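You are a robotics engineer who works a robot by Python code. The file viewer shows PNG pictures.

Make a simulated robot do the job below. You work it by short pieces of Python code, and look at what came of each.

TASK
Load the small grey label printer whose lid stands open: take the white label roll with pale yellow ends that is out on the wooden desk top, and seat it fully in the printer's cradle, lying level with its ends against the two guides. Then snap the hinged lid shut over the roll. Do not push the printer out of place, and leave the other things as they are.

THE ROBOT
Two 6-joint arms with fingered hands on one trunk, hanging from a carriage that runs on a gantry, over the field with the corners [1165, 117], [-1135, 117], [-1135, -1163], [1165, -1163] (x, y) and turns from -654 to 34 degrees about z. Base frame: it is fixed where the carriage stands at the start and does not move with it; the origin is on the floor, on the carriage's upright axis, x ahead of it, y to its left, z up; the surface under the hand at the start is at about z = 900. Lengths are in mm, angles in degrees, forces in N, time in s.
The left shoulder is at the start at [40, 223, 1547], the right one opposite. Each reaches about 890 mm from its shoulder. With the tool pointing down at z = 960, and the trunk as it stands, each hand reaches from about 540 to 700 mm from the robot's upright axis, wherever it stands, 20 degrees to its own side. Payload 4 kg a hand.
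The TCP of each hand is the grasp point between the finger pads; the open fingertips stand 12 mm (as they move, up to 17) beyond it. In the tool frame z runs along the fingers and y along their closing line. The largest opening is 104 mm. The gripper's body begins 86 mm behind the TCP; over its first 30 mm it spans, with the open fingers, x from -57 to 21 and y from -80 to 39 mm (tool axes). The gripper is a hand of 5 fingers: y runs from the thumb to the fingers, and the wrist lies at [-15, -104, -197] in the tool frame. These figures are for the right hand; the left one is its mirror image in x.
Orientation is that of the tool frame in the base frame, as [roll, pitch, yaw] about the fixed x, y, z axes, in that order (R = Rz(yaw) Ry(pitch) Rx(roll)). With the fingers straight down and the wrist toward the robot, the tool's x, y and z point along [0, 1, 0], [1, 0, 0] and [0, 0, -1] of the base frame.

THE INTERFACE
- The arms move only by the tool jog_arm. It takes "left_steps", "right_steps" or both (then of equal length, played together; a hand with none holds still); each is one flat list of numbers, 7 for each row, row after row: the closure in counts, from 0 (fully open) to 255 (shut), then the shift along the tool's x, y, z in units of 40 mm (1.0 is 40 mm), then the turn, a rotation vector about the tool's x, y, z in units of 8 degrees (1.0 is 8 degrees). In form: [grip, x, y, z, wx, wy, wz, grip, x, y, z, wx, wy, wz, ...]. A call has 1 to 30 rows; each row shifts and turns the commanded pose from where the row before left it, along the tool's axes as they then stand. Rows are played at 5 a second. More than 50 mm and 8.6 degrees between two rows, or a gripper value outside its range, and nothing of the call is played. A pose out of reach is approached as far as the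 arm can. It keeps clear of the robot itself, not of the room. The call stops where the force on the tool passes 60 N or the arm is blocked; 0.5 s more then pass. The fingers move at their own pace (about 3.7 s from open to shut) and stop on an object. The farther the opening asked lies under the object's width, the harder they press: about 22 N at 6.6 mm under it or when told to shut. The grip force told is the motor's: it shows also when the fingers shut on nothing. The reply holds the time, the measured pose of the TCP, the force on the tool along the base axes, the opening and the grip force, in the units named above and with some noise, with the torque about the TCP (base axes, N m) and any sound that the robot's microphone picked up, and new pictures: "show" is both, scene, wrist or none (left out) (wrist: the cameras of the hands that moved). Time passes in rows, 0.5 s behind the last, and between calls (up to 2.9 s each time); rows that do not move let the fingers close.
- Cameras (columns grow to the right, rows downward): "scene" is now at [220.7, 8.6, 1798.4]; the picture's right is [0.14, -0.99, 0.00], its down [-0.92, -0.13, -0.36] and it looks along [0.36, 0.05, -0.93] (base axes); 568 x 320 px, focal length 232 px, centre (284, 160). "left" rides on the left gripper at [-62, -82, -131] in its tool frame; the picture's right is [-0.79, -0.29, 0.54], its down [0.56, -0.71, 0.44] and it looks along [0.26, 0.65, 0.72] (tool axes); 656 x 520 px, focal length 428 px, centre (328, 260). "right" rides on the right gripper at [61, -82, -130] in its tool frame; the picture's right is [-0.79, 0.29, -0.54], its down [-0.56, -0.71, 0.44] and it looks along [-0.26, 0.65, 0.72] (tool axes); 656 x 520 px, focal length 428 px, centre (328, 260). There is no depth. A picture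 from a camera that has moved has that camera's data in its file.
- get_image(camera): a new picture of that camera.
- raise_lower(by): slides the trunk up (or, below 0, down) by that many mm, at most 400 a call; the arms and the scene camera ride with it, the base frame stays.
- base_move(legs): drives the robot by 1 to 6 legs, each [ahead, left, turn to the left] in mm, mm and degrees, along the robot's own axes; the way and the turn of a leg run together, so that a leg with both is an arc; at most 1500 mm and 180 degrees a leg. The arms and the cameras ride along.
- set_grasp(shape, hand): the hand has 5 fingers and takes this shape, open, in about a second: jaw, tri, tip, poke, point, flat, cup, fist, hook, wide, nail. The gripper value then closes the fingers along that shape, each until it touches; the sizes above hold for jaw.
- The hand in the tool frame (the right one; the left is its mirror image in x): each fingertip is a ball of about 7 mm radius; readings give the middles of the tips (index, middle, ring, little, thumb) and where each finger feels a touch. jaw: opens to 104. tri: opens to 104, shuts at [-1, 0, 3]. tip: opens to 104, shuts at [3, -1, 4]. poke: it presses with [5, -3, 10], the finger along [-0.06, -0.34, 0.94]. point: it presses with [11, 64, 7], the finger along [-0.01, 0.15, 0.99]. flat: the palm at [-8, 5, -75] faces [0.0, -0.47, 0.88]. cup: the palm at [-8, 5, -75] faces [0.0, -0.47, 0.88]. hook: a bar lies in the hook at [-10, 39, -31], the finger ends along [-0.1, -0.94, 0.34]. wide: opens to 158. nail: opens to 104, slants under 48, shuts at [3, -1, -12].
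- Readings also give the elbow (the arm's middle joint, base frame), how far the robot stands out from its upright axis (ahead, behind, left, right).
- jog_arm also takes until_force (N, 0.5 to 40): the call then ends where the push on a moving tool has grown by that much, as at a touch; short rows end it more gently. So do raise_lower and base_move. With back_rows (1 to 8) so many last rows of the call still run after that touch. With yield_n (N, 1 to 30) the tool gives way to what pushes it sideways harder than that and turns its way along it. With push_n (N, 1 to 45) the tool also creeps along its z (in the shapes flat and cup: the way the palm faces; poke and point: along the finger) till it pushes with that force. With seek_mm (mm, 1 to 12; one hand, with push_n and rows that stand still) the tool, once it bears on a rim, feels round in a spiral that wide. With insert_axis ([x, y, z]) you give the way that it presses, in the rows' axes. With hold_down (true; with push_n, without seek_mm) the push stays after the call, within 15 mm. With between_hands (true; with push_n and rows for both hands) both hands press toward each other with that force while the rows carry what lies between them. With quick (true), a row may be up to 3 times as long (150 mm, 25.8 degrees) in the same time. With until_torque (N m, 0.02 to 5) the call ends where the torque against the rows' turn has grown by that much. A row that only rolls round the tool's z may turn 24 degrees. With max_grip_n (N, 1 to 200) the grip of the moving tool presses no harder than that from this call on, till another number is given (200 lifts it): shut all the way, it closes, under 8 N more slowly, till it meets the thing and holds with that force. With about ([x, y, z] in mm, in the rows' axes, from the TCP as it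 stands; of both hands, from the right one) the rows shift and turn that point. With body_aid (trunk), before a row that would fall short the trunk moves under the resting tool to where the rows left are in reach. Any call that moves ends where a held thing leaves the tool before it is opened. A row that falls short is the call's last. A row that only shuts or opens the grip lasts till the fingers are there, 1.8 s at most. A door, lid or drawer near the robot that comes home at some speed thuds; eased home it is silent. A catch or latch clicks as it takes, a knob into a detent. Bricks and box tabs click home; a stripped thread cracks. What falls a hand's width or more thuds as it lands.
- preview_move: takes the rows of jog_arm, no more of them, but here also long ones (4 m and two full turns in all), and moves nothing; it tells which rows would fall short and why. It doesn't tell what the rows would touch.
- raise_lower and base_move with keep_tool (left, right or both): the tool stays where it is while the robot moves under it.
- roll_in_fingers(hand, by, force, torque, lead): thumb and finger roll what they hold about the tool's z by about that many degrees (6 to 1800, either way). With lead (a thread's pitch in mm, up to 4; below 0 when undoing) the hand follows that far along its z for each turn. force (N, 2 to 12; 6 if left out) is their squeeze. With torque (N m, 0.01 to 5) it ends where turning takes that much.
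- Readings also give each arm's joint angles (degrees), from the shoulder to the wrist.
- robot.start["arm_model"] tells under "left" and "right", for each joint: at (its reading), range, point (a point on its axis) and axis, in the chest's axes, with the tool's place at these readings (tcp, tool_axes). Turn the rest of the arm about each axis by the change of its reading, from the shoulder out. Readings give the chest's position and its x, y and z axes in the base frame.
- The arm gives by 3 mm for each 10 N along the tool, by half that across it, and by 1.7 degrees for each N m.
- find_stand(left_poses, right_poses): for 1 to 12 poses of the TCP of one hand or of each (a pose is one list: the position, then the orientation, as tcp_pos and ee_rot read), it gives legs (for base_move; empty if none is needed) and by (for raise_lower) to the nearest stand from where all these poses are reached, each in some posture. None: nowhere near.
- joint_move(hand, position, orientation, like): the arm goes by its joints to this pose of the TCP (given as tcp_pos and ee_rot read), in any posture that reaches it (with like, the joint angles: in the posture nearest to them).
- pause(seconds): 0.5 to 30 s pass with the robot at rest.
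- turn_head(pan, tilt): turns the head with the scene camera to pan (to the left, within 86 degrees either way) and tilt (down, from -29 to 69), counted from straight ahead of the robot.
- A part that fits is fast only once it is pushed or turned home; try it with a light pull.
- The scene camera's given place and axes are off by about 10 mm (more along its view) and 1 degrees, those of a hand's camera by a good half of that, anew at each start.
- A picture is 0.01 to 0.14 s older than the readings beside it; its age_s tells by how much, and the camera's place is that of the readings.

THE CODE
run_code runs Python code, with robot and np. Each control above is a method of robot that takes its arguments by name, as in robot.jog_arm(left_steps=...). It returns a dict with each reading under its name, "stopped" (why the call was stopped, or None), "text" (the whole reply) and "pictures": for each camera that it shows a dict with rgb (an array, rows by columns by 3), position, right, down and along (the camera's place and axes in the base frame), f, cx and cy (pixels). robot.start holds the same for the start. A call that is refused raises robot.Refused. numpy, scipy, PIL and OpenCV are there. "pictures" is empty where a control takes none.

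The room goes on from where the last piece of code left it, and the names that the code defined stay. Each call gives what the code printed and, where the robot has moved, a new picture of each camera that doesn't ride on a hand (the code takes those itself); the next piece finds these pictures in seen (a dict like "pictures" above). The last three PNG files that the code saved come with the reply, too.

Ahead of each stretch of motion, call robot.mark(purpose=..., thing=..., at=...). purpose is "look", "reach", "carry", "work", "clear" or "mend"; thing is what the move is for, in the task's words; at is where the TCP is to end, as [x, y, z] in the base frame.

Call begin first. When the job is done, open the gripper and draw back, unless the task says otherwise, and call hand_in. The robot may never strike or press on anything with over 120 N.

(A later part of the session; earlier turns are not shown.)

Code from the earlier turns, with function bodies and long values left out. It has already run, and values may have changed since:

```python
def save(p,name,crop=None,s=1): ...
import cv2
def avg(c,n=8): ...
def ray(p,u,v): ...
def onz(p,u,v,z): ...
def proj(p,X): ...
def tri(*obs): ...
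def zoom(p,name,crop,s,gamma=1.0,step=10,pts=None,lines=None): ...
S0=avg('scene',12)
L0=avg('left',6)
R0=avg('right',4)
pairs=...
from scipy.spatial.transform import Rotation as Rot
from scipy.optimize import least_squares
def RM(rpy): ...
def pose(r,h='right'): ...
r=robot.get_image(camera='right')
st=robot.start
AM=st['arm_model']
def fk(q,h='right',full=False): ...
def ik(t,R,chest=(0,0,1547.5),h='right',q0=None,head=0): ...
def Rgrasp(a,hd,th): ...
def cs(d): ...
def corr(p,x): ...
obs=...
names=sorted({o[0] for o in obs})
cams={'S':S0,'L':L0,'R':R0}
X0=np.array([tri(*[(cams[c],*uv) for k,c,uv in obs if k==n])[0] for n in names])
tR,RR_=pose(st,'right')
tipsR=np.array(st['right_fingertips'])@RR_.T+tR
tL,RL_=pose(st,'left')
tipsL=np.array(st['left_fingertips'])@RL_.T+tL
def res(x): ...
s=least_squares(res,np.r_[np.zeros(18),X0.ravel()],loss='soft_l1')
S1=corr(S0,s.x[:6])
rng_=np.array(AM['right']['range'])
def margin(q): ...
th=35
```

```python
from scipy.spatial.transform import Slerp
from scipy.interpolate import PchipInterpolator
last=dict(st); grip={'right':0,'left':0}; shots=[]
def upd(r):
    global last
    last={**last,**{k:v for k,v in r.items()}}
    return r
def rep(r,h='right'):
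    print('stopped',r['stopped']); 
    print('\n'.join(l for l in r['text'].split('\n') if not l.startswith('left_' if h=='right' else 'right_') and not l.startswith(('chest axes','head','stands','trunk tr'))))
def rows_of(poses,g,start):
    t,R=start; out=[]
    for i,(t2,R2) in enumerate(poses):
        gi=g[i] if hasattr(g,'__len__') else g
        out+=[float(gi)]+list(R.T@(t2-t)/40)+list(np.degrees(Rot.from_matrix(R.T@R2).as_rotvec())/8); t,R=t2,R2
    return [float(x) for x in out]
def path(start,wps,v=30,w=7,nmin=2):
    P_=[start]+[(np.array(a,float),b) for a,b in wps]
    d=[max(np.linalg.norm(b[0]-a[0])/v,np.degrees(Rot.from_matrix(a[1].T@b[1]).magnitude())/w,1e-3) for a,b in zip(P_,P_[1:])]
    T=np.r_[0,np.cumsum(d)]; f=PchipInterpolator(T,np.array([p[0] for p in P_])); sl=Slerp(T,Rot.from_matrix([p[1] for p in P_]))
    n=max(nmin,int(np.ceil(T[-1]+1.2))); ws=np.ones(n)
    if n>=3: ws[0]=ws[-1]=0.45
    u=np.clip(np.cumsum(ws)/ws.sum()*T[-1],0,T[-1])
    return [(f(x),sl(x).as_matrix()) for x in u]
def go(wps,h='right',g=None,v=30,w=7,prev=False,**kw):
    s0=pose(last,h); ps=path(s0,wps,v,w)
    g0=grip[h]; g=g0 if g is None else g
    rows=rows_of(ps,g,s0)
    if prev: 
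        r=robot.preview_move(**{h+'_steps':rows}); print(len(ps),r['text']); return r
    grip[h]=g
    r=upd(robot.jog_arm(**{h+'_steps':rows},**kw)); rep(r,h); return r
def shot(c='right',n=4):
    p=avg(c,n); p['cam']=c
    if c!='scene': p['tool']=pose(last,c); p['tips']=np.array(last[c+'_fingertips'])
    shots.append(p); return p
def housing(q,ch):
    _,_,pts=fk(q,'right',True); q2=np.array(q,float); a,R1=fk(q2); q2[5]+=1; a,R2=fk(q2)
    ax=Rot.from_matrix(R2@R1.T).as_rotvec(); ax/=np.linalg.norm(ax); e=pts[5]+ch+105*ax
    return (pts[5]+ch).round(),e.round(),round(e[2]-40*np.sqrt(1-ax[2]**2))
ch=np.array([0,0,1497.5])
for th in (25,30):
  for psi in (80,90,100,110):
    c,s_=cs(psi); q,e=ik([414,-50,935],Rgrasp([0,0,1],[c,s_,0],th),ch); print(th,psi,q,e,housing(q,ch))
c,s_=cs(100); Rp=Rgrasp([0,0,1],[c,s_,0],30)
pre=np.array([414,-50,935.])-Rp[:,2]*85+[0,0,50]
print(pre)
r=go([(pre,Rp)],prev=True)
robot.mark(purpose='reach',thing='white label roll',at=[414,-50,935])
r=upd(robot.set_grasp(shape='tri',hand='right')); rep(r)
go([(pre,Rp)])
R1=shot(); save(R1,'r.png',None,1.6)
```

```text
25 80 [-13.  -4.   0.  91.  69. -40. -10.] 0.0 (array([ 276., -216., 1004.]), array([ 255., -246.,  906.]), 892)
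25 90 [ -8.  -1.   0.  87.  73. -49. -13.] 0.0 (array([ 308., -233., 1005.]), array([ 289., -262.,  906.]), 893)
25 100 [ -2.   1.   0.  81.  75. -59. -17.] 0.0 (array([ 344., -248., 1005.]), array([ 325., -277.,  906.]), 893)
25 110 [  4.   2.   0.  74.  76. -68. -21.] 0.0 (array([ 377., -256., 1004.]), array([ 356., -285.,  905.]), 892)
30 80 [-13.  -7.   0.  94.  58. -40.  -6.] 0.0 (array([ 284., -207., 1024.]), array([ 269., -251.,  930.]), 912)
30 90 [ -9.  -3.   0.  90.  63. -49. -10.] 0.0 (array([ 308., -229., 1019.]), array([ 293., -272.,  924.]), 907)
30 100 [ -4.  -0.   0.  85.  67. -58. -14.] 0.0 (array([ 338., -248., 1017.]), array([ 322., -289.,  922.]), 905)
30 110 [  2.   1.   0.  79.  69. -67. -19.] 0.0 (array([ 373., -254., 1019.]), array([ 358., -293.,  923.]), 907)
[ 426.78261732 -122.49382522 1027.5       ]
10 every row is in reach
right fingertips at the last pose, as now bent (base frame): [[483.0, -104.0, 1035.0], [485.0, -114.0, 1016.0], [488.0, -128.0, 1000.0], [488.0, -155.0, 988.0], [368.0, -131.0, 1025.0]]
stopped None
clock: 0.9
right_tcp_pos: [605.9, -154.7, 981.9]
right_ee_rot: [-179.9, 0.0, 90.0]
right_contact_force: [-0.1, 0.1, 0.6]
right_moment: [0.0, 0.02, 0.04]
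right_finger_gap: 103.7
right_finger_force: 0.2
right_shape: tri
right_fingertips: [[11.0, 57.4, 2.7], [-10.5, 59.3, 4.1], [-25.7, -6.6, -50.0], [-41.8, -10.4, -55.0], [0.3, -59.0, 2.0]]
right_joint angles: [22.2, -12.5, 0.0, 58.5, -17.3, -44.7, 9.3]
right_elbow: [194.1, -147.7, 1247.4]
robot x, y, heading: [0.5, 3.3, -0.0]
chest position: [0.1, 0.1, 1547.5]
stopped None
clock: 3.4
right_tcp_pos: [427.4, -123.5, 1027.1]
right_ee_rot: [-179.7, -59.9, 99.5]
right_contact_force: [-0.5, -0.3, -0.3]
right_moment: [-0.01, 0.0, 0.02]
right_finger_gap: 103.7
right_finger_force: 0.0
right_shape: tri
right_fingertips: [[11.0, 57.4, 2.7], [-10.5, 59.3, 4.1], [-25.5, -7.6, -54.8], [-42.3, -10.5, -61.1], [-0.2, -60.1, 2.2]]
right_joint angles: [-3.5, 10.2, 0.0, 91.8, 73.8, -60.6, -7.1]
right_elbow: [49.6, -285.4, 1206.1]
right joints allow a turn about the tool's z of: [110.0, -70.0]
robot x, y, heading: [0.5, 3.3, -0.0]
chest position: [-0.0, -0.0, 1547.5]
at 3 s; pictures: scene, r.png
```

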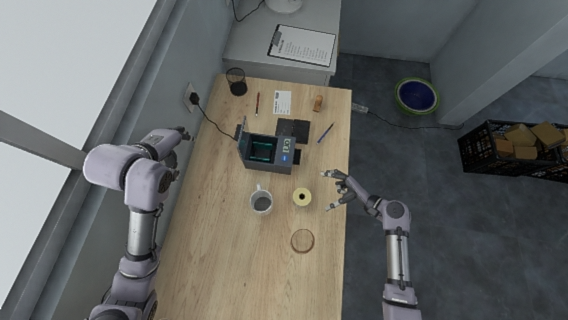

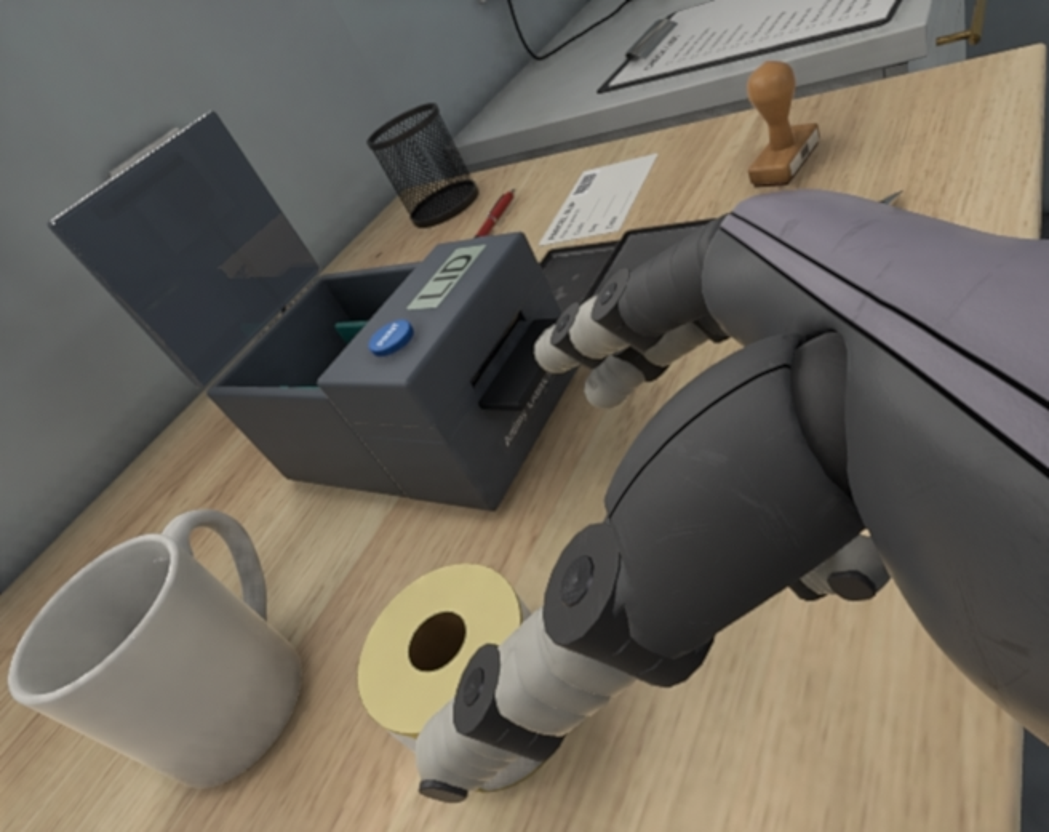

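```python
Sa=shot('scene',8); Sa['rtool']=pose(last); Sa['rtips']=np.array(last['right_fingertips'])
r=upd(robot.raise_lower(by=-50)); rep(r)
R2=shot(); Sb=shot('scene',10); Lb=shot('left'); Sb['rtool']=pose(last); Sb['rtips']=np.array(last['right_fingertips'])
zoom(R1,'r1.png',(20,50,420,330),3.5,0.7,20)
zoom(R2,'r2.png',(0,0,656,520),2,0.8,20)
zoom(Sb,'s.png',(225,80,385,230),8,0.8,10)
```

```text
stopped None
clock: 4.6
right_tcp_pos: [427.9, -121.8, 976.8]
right_ee_rot: [-179.7, -59.9, 99.6]
right_contact_force: [-0.5, 0.7, 0.1]
right_moment: [0.0, 0.02, 0.01]
right_finger_gap: 103.7
right_finger_force: 0.1
right_shape: tri
right_fingertips: [[11.0, 57.4, 2.7], [-10.5, 59.3, 4.1], [-25.5, -7.6, -54.8], [-42.3, -10.5, -61.1], [-0.2, -60.1, 2.2]]
right_joint angles: [-3.5, 10.2, 0.0, 91.9, 73.8, -60.7, -7.0]
right_elbow: [48.7, -286.2, 1155.1]
robot x, y, heading: [0.5, 3.3, -0.0]
chest position: [0.0, 0.7, 1496.5]
at 5 s; pictures: scene, r1.png, r2.png, s.png
```

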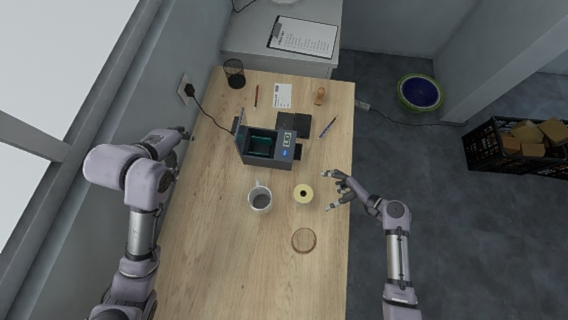

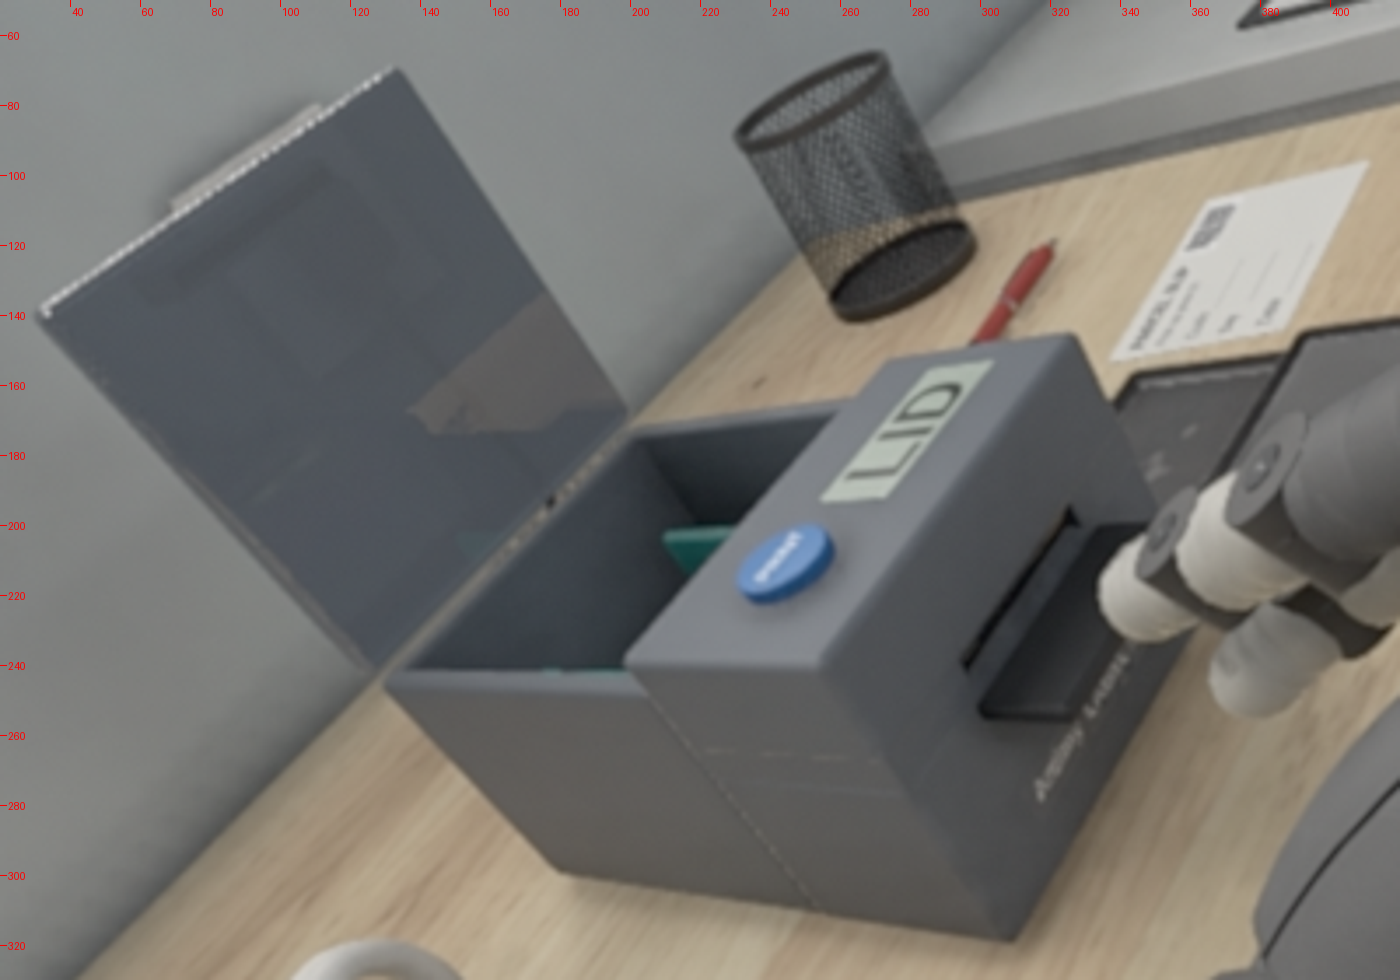

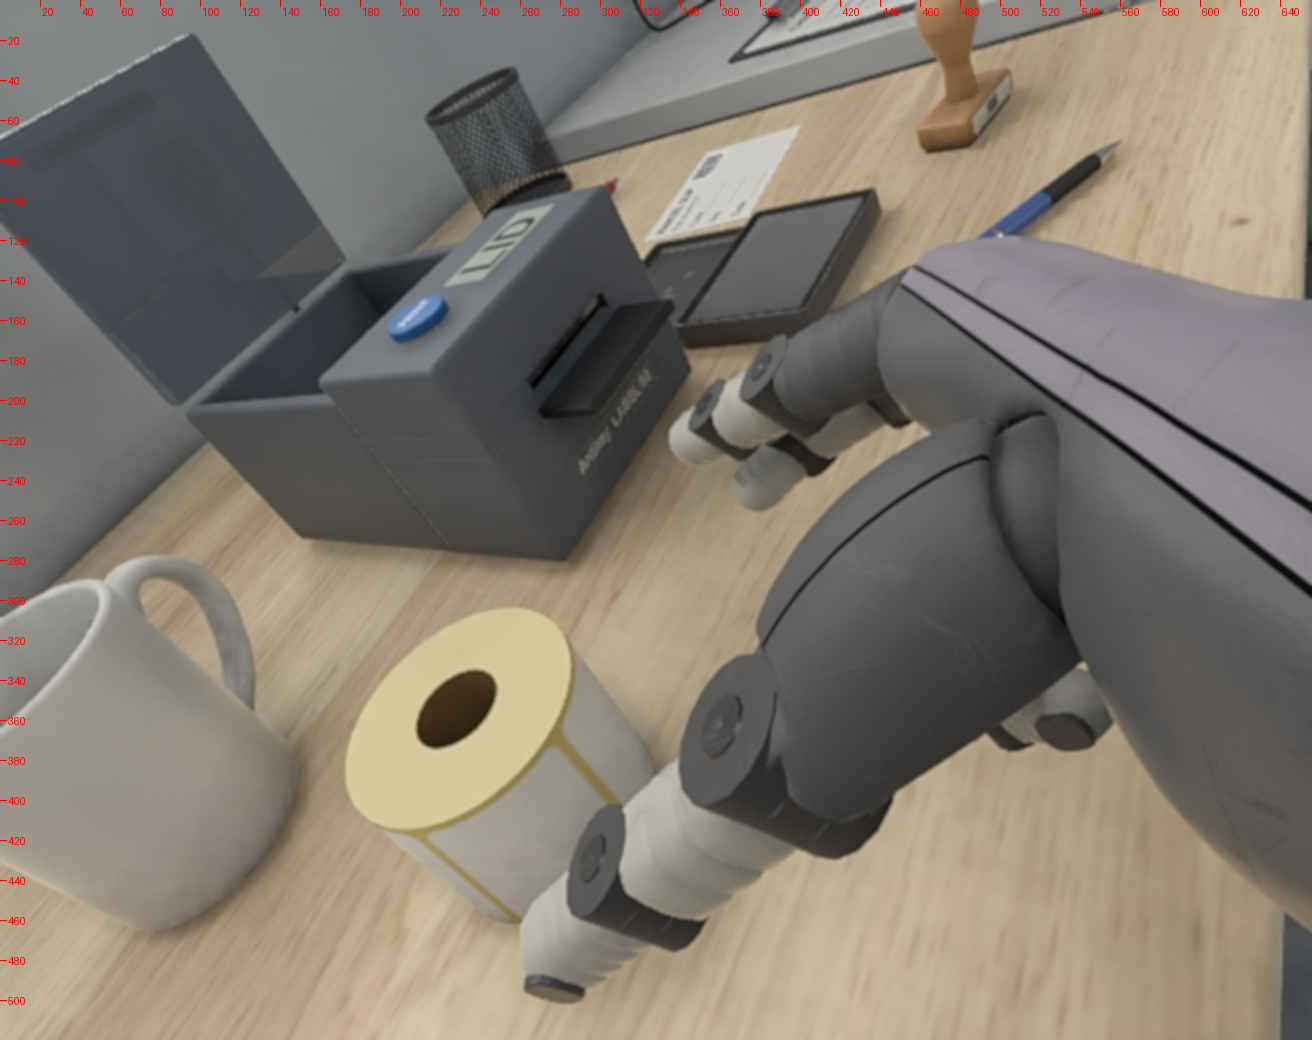

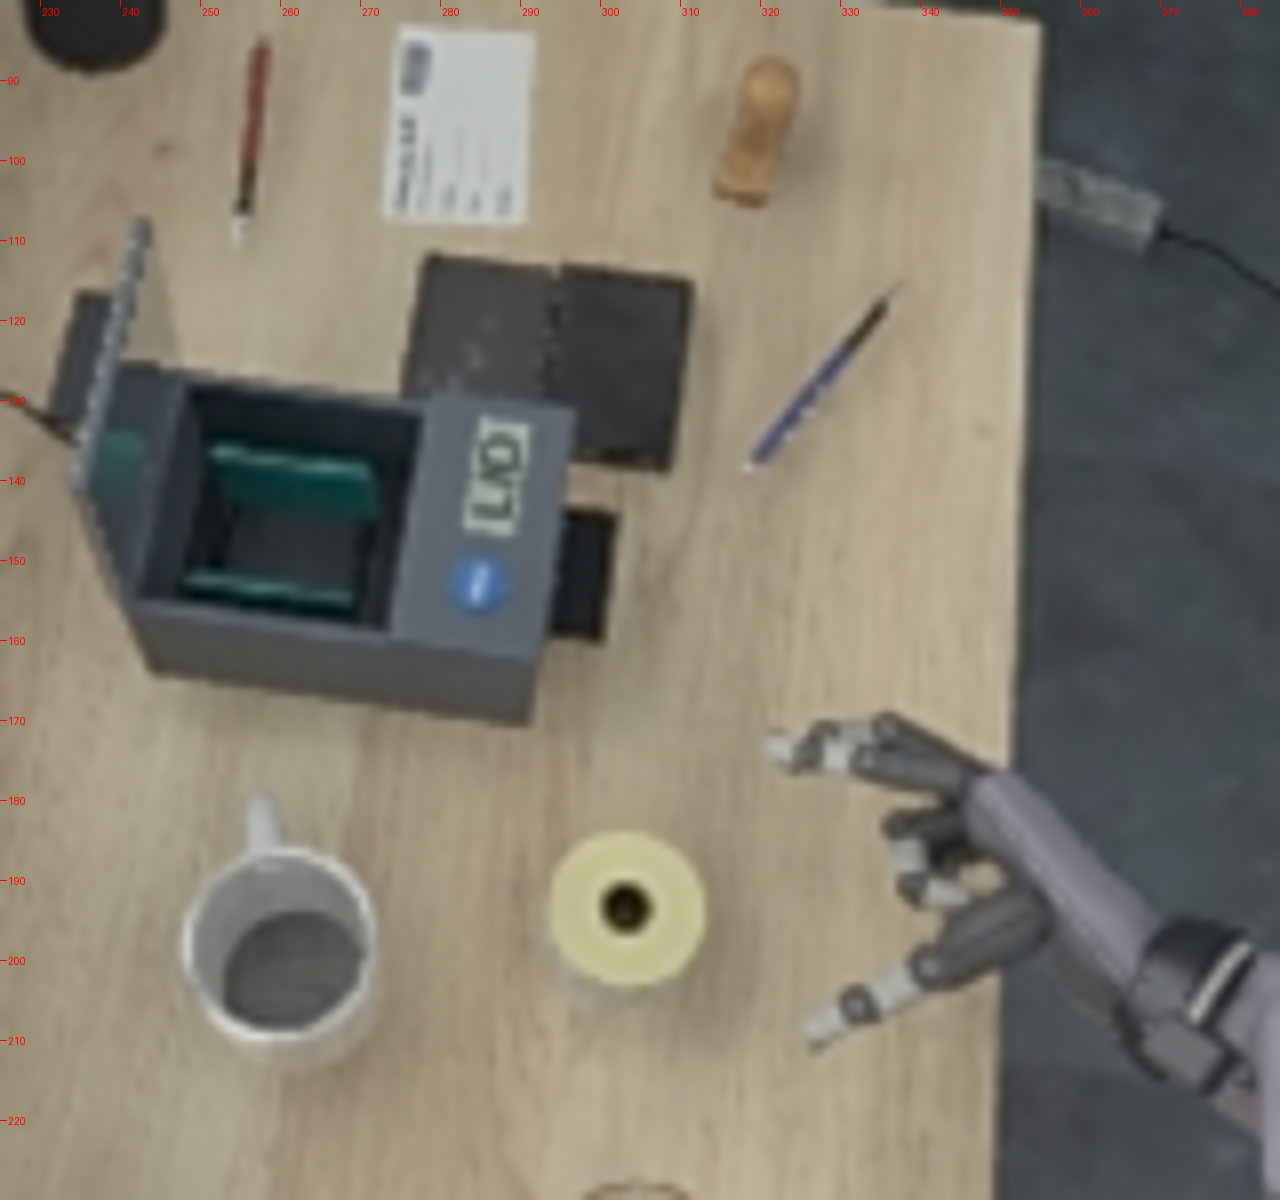

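```python
V={'S0':S0,'Sb':Sb,'L0':L0,'R0':R0,'R1':R1,'R2':R2}
OB=[(k,c+'0',uv) for k,c,uv in obs]
def add(view,**d):
    for k,uv in d.items(): OB.append((k,view,uv))
add('R1',paper2=(410.9,95.7),paper3=(337.1,152.9),paper4=(364.6,106.3),paper=(386,144.3),lcd1=(286.6,155.1),lcd2=(304,152.9),lcd3=(254.3,193.4),lcd4=(273.1,192.6),nearrear_bot=(179.4,299.4),nearfront_bot=(309.1,319.1),pad1=(391.4,144.9),padlid=(343.7,156.3),knot1=(236.6,159.1),pen2=(321.4,118.6),desk=(653,27.5),hole=(273.1,400.6),nearrear_top=(129.7,245),block_far=(274,152.6),lid_far=(132.5,69.4),lid_near=(31,139))
add('R2',paper2=(401,62.5),paper3=(323,120),paper4=(349,74.5),lcd1=(260.5,105.5),lcd2=(276.5,102.5),lcd3=(223,142.5),lcd4=(240.5,141),nearrear_bot=(151.5,269),nearfront_bot=(282.5,280.5),pad1=(378,105.5),pad2=(438.5,94.5),bp2=(560.5,71),knot2=(620,110.5),hole=(228,354.5),nearrear_top=(94,206))
add('Sb',lcd1=(285.1,132.1),lcd2=(291.3,132.9),lcd3=(283,146.1),lcd4=(289.3,147),paper=(290.9,108.3),paper2=(291.9,84.1),paper3=(272.9,107.3),paper4=(274.9,83.3),nearrear_bot=(243.8,164),nearfront_bot=(291.3,170.8),knot1=(245.4,98.6),pen2=(257.9,84.5),desk=(355,82.5),hole=(303.3,193.5),knot2=(348.1,133.8))
add('S0',hole=(302.1,196.6)); add('L0',lcd1=(637.5,58),knot1=(399.3,154.7),pen2=(399.3,105.3)); add('R0',knot2=(364.7,290.7))
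t_,R_=Sb['rtool']; tb=Sb['rtips']@R_.T+t_
KN=[('R0',tipsR[0],(348,219),2),('R0',tipsR[1],(379.5,242),2),('R0',tipsR[4],(282,474),6),('L0',tipsL[0],(314.5,229.5),2),('L0',tipsL[1],(281.5,254.5),2),('Sb',tb[0],(322.5,173.5),.6),('Sb',tb[4],(327.3,208.7),.6)]
TAB=['paper','paper2','paper3','paper4','desk','desk2','nearrear_bot','nearfront_bot','knot1','knot2']
def bundle(freef=False,verbose=True):
    names=sorted({o[0] for o in OB}); vs=list(V)
    X0=np.array([tri(*[(V[c],*uv) for k,c,uv in OB if k==n])[0] for n in names]); nv=len(vs)
    def cams(x):
        C={}
        for i,v in enumerate(vs):
            j='SLR'.index(v[0]); C[v]=corr(corr(V[v],x[6*j:6*j+6]),x[22+6*i:28+6*i]); C[v]['f']=V[v]['f']*(1+x[18+j]/100)
        return C
    def res(x):
        C=cams(x); X=dict(zip(names,x[22+6*nv:].reshape(-1,3)))
        r=[(proj(C[c],X[k])-uv)/(0.4 if c[0]=='S' else 1.0)/(2 if k.startswith(('lid','nearrear','block','pad','desk')) else 1) for k,c,uv in OB]
        r+=[x[:3]/10,x[3:6]/1,x[6:9]/6,x[9:12]/.6,x[12:15]/6,x[15:18]/.6,x[18:21]/(2 if freef else .01),[x[21]/5]]
        r+=[(x[22:22+6*nv].reshape(-1,6)/[.6,.6,.6,.12,.12,.12]).ravel()]
        r+=[(proj(C[c],Xk)-uv)/sg for c,Xk,uv,sg in KN]
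        r+=[np.array([X[k][2]-900-x[21] for k in TAB])/.7]
        return np.concatenate(r)
    s=least_squares(res,np.r_[np.zeros(22+6*nv),X0.ravel()],loss='soft_l1')
    X=dict(zip(names,s.x[22+6*nv:].reshape(-1,3))); C=cams(s.x)
    print(s.x[:18].reshape(3,6).round(2),s.x[18:22].round(2),s.cost)
    if verbose:
        for n in names: print(n,X[n].round(1),[(c,(proj(C[c],X[n])-uv).round(1).tolist()) for k,c,uv in OB if k==n and np.abs(proj(C[c],X[n])-uv).max()>1.5])
        print([(proj(C[c],Xk)-uv).round(1) for c,Xk,uv,sg in KN])
    return s.x,C,X
xb,C,X=bundle(True,False); print(X['hole'])
xb,C,X=bundle()
def yellow(p,seed):
    a=np.asarray(p['rgb'],float); m=((a[...,1]-a[...,2])>0.2*a[...,1])&((a[...,0]-a[...,1])<0.085*a[...,1])&(a[...,1]>110)
    m=cv2.morphologyEx(m.astype(np.uint8),cv2.MORPH_OPEN,np.ones((7,7),np.uint8))
    n,l=cv2.connectedComponents(m); m=(l==l[seed[1],seed[0]]).astype(np.uint8)
    c=max(cv2.findContours(m,cv2.RETR_EXTERNAL,cv2.CHAIN_APPROX_NONE)[0],key=len)[:,0]+.5
    return c
c=yellow(R2,(200,380)); Pp=np.array([onz(C['R2'],u,v,X['hole'][2]) for u,v in c])
s=least_squares(lambda x:np.linalg.norm(Pp[:,:2]-x[:2],axis=1)-x[2],[414,-50,34],loss='soft_l1',f_scale=.3); print(s.x,np.std(s.fun))
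zoom(Lb,'l.png',(400,0,656,310),4,0.65,20)
```

```text
[[  5.24   4.25   0.94   0.14   0.76  -0.29]
 [ -2.94   2.24   3.78   0.07  -0.12  -0.18]
 [ -4.17   7.87 -12.4   -0.24   0.5   -0.52]] [ 0.72 -0.43  0.08  2.86] 66.14924978747098
[414.67720737 -48.25031615 952.82034466]
[[  5.68   3.69   6.52   0.11   0.73  -0.29]
 [ -2.8    2.48   2.25   0.13  -0.15  -0.17]
 [ -4.17   7.89 -12.28  -0.24   0.51  -0.51]] [ 0.  -0.   0.   2.7] 66.45593837345632
block_far [627.6  67.8 998.7] []
bp1 [655.  -87.5 905.8] []
bp2 [ 774.6 -157.2  907.5] []
desk [ 961.3 -224.3  902.6] []
desk2 [959.  418.8 902.7] []
farguide_front [600.9  91.2 963. ] []
hole [414.7 -48.2 952.8] []
knot1 [802.2 243.  902.8] [('R1', [39.9, -5.8])]
knot2 [ 699.  -205.2  902.6] []
lcd1 [617.   43.6 999.6] []
lcd2 [615.7  23.  999.7] []
lcd3 [561.5  44.2 999.1] []
lcd4 [560.1  22.5 998.9] []
lid_far [ 627.5  184.2 1108.9] []
lid_near [ 507.6  183.9 1108.4] [('R1', [0.6, -1.6])]
nearfront_bot [507.6   5.3 903. ] []
nearguide_rear [532.  168.1 970.7] []
nearrear_bot [507.8 187.7 902.9] []
nearrear_top [508.6 187.6 986.5] []
pad1 [756.9  20.1 915.4] []
pad2 [756.8 -49.9 915.8] []
padlid [757.5  92.1 907.9] []
paper [784.4  43.7 902.5] []
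paper2 [911.4  54.1 902.5] []
paper3 [779.4 116.4 902.5] []
paper4 [905.4 129.8 903.1] [('R2', [3.6, 1.1])]
pen [753.4 188.8 899.9] []
pen2 [886.3 201.1 906.4] []
[array([-0.2, -0.2]), array([0. , 0.7]), array([-1.1, -3.8]), array([-0.1, -0.3]), array([ 0.1, -0.4]), array([0.2, 0.5]), array([0. , 0.3])]
[414.82503637 -48.48204504  33.03364075] 0.23651170713650455
at 5 s; pictures: l.png
```

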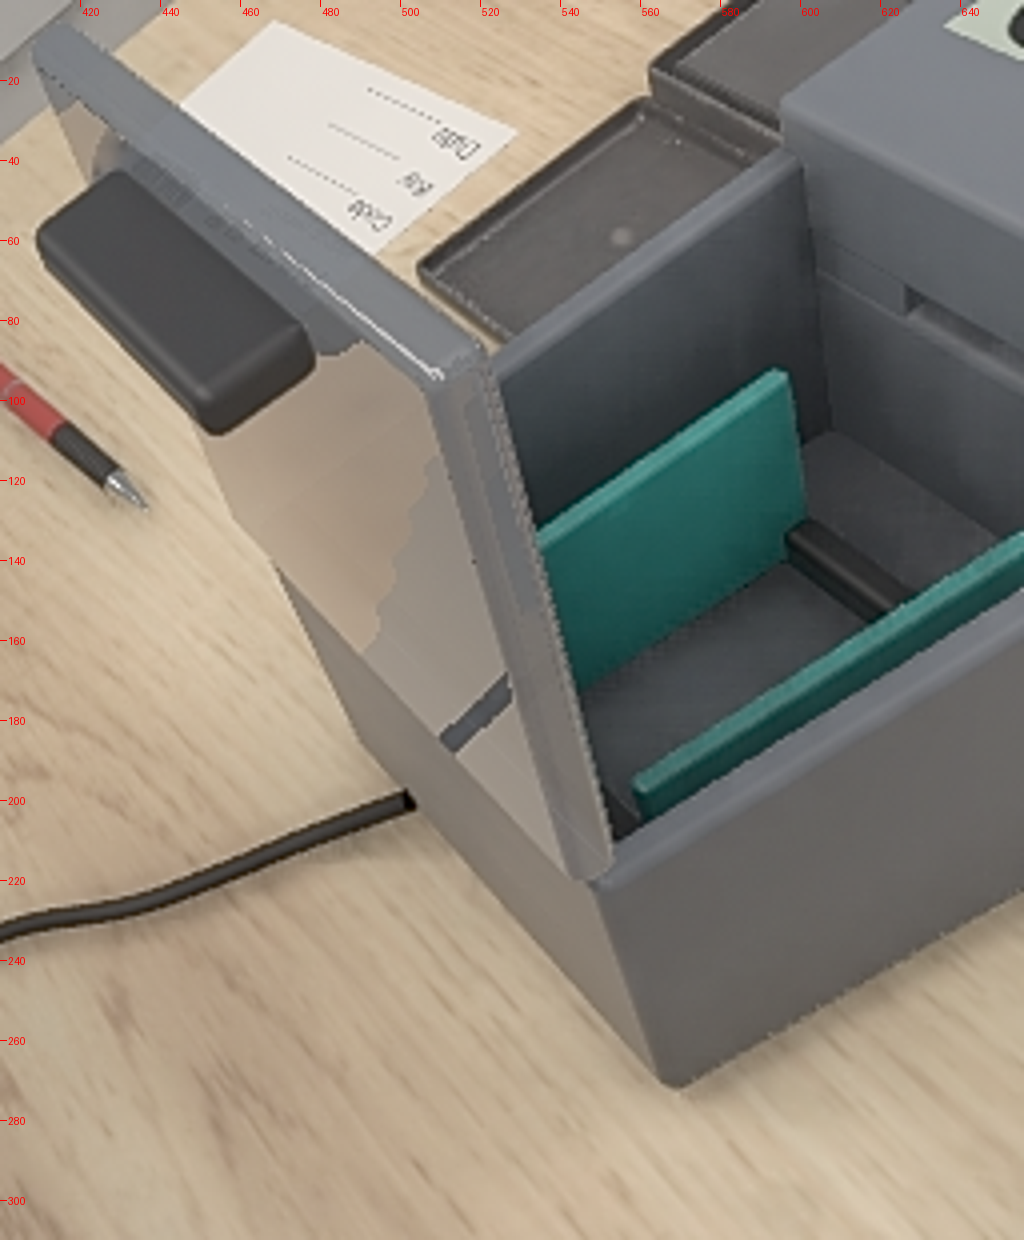

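```python
OB=[o for o in OB if not(o[0]=='knot1' and o[1]=='R1') and not(o[0]=='paper4' and o[1]=='R2')]
V['Lb']=Lb
add('Lb',paper=(529.8,33),paper2=(468.5,5),lcd1=(635.8,6),pen=(437,127.2),padlid=(504.2,66.5),pad1=(562.2,17),nearrear_bot=(569,272.2),farguide_front=(595,93),nearguide_rear=(560,195.5),block_far=(595.3,25.8))
xb,C,X=bundle()
def onp(p,u,v,ax,val):
    d=ray(p,u,v); return (p['position']+d*(val-p['position'][ax])/d[ax]).round(1)
def intool(p,tool,u,v,xv):
    t,R=tool; o=R.T@(p['position']-t); d=R.T@ray(p,u,v); return (o+d*(xv-o[0])/d[0]).round(1)
for n,uv,xv in [('idxDIP',(354,203.5),19),('idxPIP',(381.5,183),21),('thIP',(296.5,428),8),('thMP',(361,363),10)]: print(n,intool(C['R2'],R2['tool'],*uv,xv))
for n,(a,b),xv in [('idxtip',(778,748),11),('idxDIP',(806,757),12),('idxPIP',(866,760),12),('midPIP',(885,725),-10),('midPIPout',(887,711),-10),('midDIP',(826,732),-10),('idxMCP',(985,792),13),('ringPIP',(897,823),-28),('ringDIP',(913,885),-27),('thIP',(857,1003),0),('thMP',(929,967),0),('thbase',(1025,915),0)]: print(n,intool(C['Sb'],Sb['rtool'],225+a/8,80+b/8,xv))
f=lambda a,b:(400+a/4,b/4)
for xg in (594,596,598):
    print(xg,'far guide top in',onp(C['Lb'],*f(785,378),0,xg),onp(C['Lb'],*f(545,548),0,xg),'bottom',onp(C['Lb'],*f(785,560),0,xg),onp(C['Lb'],*f(580,693),0,xg),'rail',onp(C['Lb'],*f(787,535),0,xg),onp(C['Lb'],*f(808,520),0,xg))
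for z in (960,963,966): print(z,'near guide',onp(C['Lb'],*f(633,778),2,z),onp(C['Lb'],*f(645,795),2,z),onp(C['Lb'],*f(1020,532),2,z))
print('wall',onp(C['Lb'],*f(800,170),0,623),onp(C['Lb'],*f(830,428),0,623),onp(C['Lb'],*f(604,890),0,508),onp(C['Lb'],*f(1020,615),0,508))
```

```text
[[  6.47   3.83   7.25   0.11   0.67  -0.23]
 [ -2.81   2.91   2.03   0.19  -0.26  -0.09]
 [ -3.53   7.82 -12.74  -0.25   0.35  -0.52]] [ 0.   -0.   -0.    3.06] 18.416900009395405
block_far [627.   67.9 999. ] []
bp1 [654.1 -87.3 906.8] []
bp2 [ 773.6 -156.7  908.1] []
desk [ 959.9 -223.6  903. ] [('R0', [1.5, 0.2])]
desk2 [959.1 418.5 903.1] []
farguide_front [600.3  91.3 963.8] []
hole [414.5 -48.  952.6] []
knot1 [804.3 242.1 903.1] []
knot2 [ 698.4 -204.8  903. ] []
lcd1 [ 616.5   43.6 1000.1] []
lcd2 [ 615.2   22.9 1000.2] []
lcd3 [561.   44.1 999.6] []
lcd4 [559.7  22.4 999.4] []
lid_far [ 626.8  184.  1109.5] []
lid_near [ 506.9  184.  1109. ] []
nearfront_bot [507.2   5.4 903.3] []
nearguide_rear [531.3 168.  971.7] []
nearrear_bot [507.4 187.9 903.3] []
nearrear_top [508.  187.8 987.2] []
pad1 [756.1  20.4 916.1] []
pad2 [755.8 -49.6 916.5] []
padlid [756.7  92.3 908.7] []
paper [783.7  44.  902.9] []
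paper2 [910.1  54.3 903. ] []
paper3 [778.8 116.9 902.9] []
paper4 [904.3 129.3 903.2] []
pen [752.9 188.5 900.2] []
pen2 [884.9 200.9 907.5] []
[array([-0.3, -0.1]), array([-0.1,  0.7]), array([-1.6, -4.5]), array([-0.1, -0.4]), array([ 0.1, -0.4]), array([0.2, 0.5]), array([0.1, 0.2])]
idxDIP [ 19.   45.8 -17.7]
idxPIP [ 21.  36. -42.]
thIP [  8.  -50.7 -15.6]
thMP [ 10.  -37.8 -44.9]
idxtip [11.  59.4  4.3]
idxDIP [12.  52.8 -8. ]
idxPIP [ 12.   46.7 -33.7]
midPIP [-10.   67.6 -37.3]
midPIPout [-10.   73.6 -38.9]
midDIP [-10.   69.5 -11. ]
idxMCP [ 13.   24.2 -80.9]
ringPIP [-28.   29.  -32.4]
ringDIP [-27.    0.8 -36.3]
thIP [  0.  -50.5 -14.9]
thMP [  0.  -39.8 -46.2]
thbase [  0.  -24.3 -86.8]
594 far guide top in [594.   94.3 968.9] [594.  146.7 967.8] bottom [594.   99.5 917.5] [594.  148.6 918.4] rail [594.   98.3 924.8] [594.   93.5 925.1]
596 far guide top in [596.   93.1 966.5] [596.  145.9 965.4] bottom [596.   98.4 914.7] [596.  147.8 915.6] rail [596.   97.2 922.1] [596.   92.3 922.4]
598 far guide top in [598.   91.8 964.1] [598.  145.1 963. ] bottom [598.   97.2 911.9] [598.  147.1 912.8] rail [598.   96.  919.3] [598.   91.1 919.6]
960 near guide [540.4 165.  960. ] [535.7 165.7 960. ] [539.8  89.8 960. ]
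963 near guide [538.5 165.8 963. ] [533.8 166.5 963. ] [537.9  91.3 963. ]
966 near guide [536.5 166.6 966. ] [532.  167.3 966. ] [536.   92.9 966. ]
wall [623.   68.4 984.7] [623.   68.3 910.5] [508.  188.2 985.5] [508.  115.  989.1]
at 5 s; pictures: none, as the robot has not moved
```

```python
c,s_=cs(100); Rp=Rgrasp([0,0,1],[c,s_,0],34); hd=np.array([c,s_,0])
rollc=np.array([414.6,-48.2,931.])
robot.mark(purpose='reach',thing='white label roll',at=[415,-55,929])
r=upd(robot.set_grasp(shape='tip',hand='right')); rep(r)
tips=np.array(last['right_fingertips']); pc=(tips[0]+tips[4])/2*0.64+0.36*np.array([3,-1,4]); print(pc)
tg=rollc-hd*1.0-Rp@pc; print(tg)
go([(tg-hd*4+[0,0,9],Rp)],g=25,v=22)
R3=shot(); Sc=shot('scene',8)
def cal(p): 
    j=['scene','left','right'].index(p['cam']); return corr(p,xb[6*j:6*j+6])
def circ(c,ax,r,n=40):
    ax=np.array(ax,float); ax/=np.linalg.norm(ax); u=np.cross(ax,[0.01,1,0.02]); u/=np.linalg.norm(u); v=np.cross(ax,u)
    return [np.array(c)+r*(np.cos(a)*u+np.sin(a)*v) for a in np.linspace(0,2*np.pi,n)]
zoom(cal(R3),'r.png',(0,0,656,520),1.8,0.8,40,lines=[circ([414.6,-48.2,952.6],[0,0,1],33)])
zoom(Sc,'s.png',(270,150,370,230),10,0.8,10)
```

```text
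stopped None
clock: 5.5
right_tcp_pos: [428.0, -121.6, 976.8]
right_ee_rot: [-179.7, -59.9, 99.6]
right_contact_force: [0.3, -1.1, 0.0]
right_moment: [-0.05, -0.01, 0.01]
right_finger_gap: 99.3
right_finger_force: 0.0
right_shape: tip
right_fingertips: [[11.6, 56.5, 2.9], [-9.7, -3.7, -44.6], [-25.5, -7.6, -54.8], [-42.3, -10.5, -61.1], [-1.1, -59.2, 1.6]]
right_joint angles: [-3.4, 10.2, 0.0, 91.8, 73.8, -60.7, -7.0]
right_elbow: [48.7, -286.2, 1155.1]
robot x, y, heading: [0.5, 3.3, -0.0]
chest position: [0.0, 0.7, 1496.5]
[ 4.44  -1.224  2.88 ]
[416.82479671 -53.76871409 928.92954874]
stopped None
clock: 6.9
right_tcp_pos: [418.6, -58.2, 937.5]
right_ee_rot: [179.4, -56.1, 100.5]
right_contact_force: [0.9, -0.5, 0.3]
right_moment: [-0.03, -0.02, 0.01]
right_finger_gap: 97.0
right_finger_force: 0.2
right_shape: tip
right_fingertips: [[9.5, 53.5, 5.4], [-10.7, -2.7, -47.2], [-25.5, -7.6, -54.8], [-42.3, -10.5, -61.1], [-1.0, -54.7, 2.7]]
right_joint angles: [-3.7, -0.9, 0.0, 87.6, 61.9, -58.4, -12.7]
right_elbow: [46.0, -219.8, 1154.4]
right joints allow a turn about the tool's z of: [40.0, -60.0]
robot x, y, heading: [0.5, 3.3, -0.0]
chest position: [0.0, 0.7, 1496.5]
at 7 s; pictures: scene, r.png, s.png
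```

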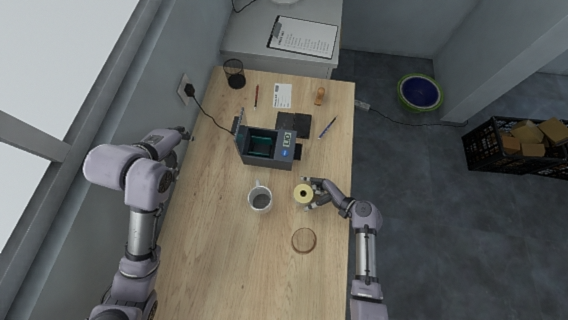

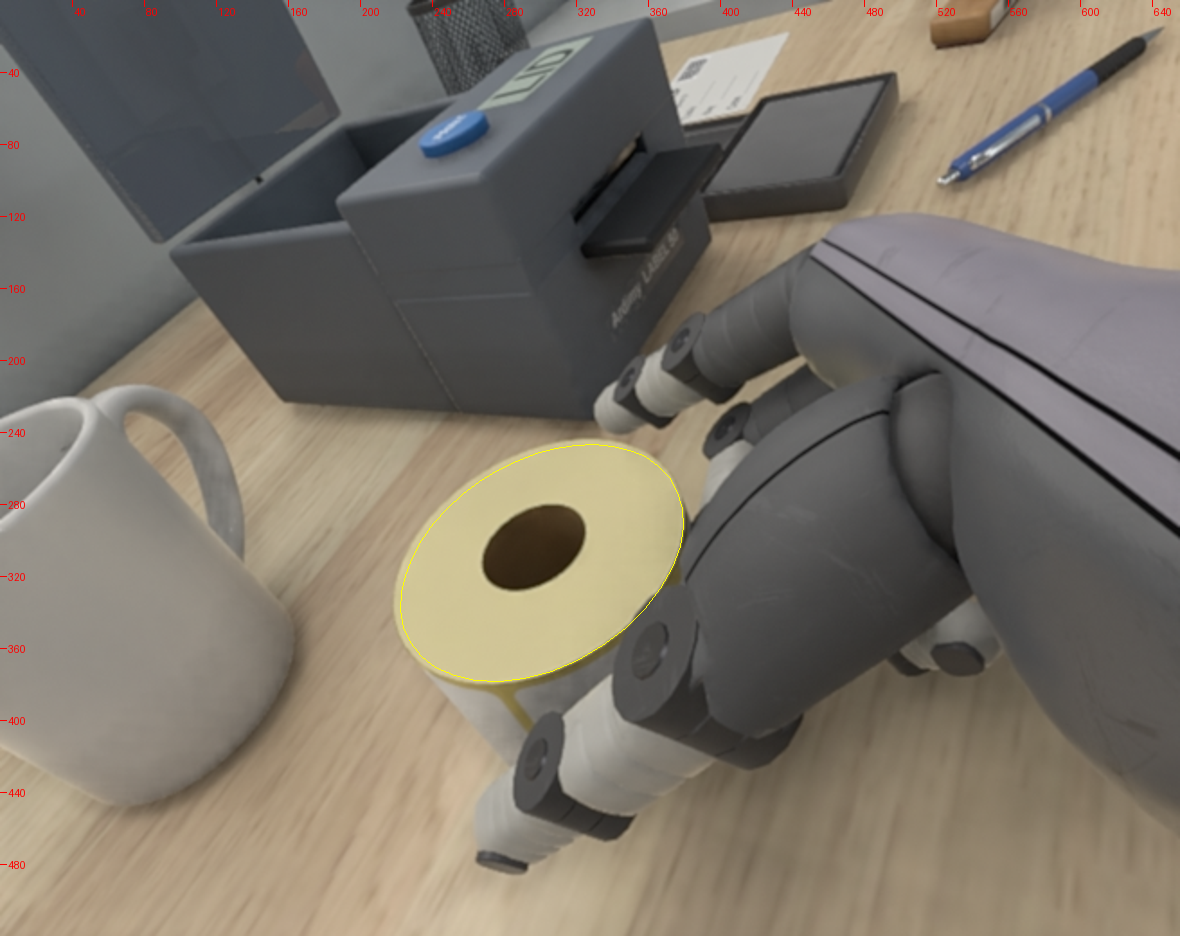

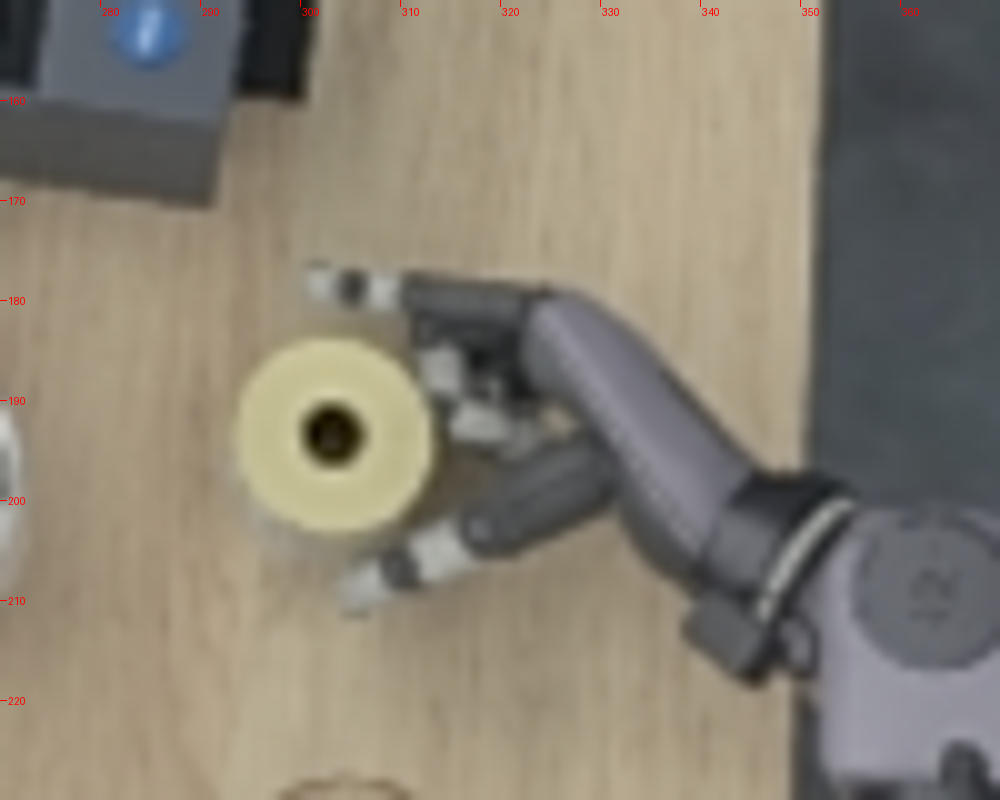

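```python
tg=np.array([414.3,-48.0,931.])-hd*1.3-Rp@np.array([4,-0.6,4.2]); print(tg)
r=go([(tg,Rp)],g=65,v=5,until_force=4)
if r['stopped'] is None:
    r=upd(robot.jog_arm(right_steps=[135,0,0,0,0,0,0]*2,max_grip_n=20)); grip['right']=135; rep(r)
R4=shot(); Sd=shot('scene',8)
zoom(cal(R4),'r.png',(0,0,656,520),1.8,0.8,40,lines=[circ([414.6,-48.2,952.6],[0,0,1],33)])
zoom(Sd,'s.png',(270,150,370,230),10,0.8,10)
```

```text
[416.10967422 -54.80791024 930.0324599 ]
stopped None
clock: 8.0
right_tcp_pos: [416.0, -55.8, 929.6]
right_ee_rot: [-179.6, -56.1, 99.6]
right_contact_force: [-1.2, 0.8, 0.4]
right_moment: [-0.01, 0.03, 0.01]
right_finger_gap: 74.6
right_finger_force: 0.1
right_shape: tip
right_fingertips: [[8.7, 38.7, 4.6], [-9.8, -2.8, -50.9], [-26.6, -7.2, -57.8], [-41.7, -9.9, -64.0], [-0.4, -40.6, 4.3]]
right_touch: [[8.9, 32.3, 6.0], -, -, -, [1.4, -33.9, 6.4]]
right_joint angles: [-3.7, -1.3, 0.0, 86.5, 61.7, -58.0, -13.3]
right_elbow: [47.3, -215.7, 1151.8]
right joints allow a turn about the tool's z of: [30.0, -60.0]
robot x, y, heading: [0.5, 3.3, -0.0]
chest position: [-0.1, 0.7, 1496.5]
stopped None
clock: 9.1
right_tcp_pos: [416.4, -55.6, 930.1]
right_ee_rot: [-179.3, -56.1, 99.4]
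right_contact_force: [-0.4, 0.4, 1.9]
right_mean force: [-0.38, -0.1, 0.76]
right_moment: [-0.07, 0.1, 0.01]
right_finger_gap: 62.1
right_finger_force: 19.4
right_shape: tip
right_fingertips: [[8.3, 35.1, 3.2], [-10.3, -3.5, -56.0], [-26.3, -5.9, -62.4], [-41.6, -9.3, -68.9], [-0.9, -37.5, 3.2]]
right_touch: [[8.8, 33.2, 5.3], -, -, -, [0.3, -34.7, 4.1]]
right_joint angles: [-3.7, -1.3, 0.0, 86.6, 61.5, -58.1, -13.0]
right_elbow: [47.3, -215.7, 1151.8]
right joints allow a turn about the tool's z of: [30.0, -60.0]
robot x, y, heading: [0.5, 3.3, -0.0]
chest position: [0.0, 0.7, 1496.5]
at 9 s; pictures: scene, r.png, s.png
```

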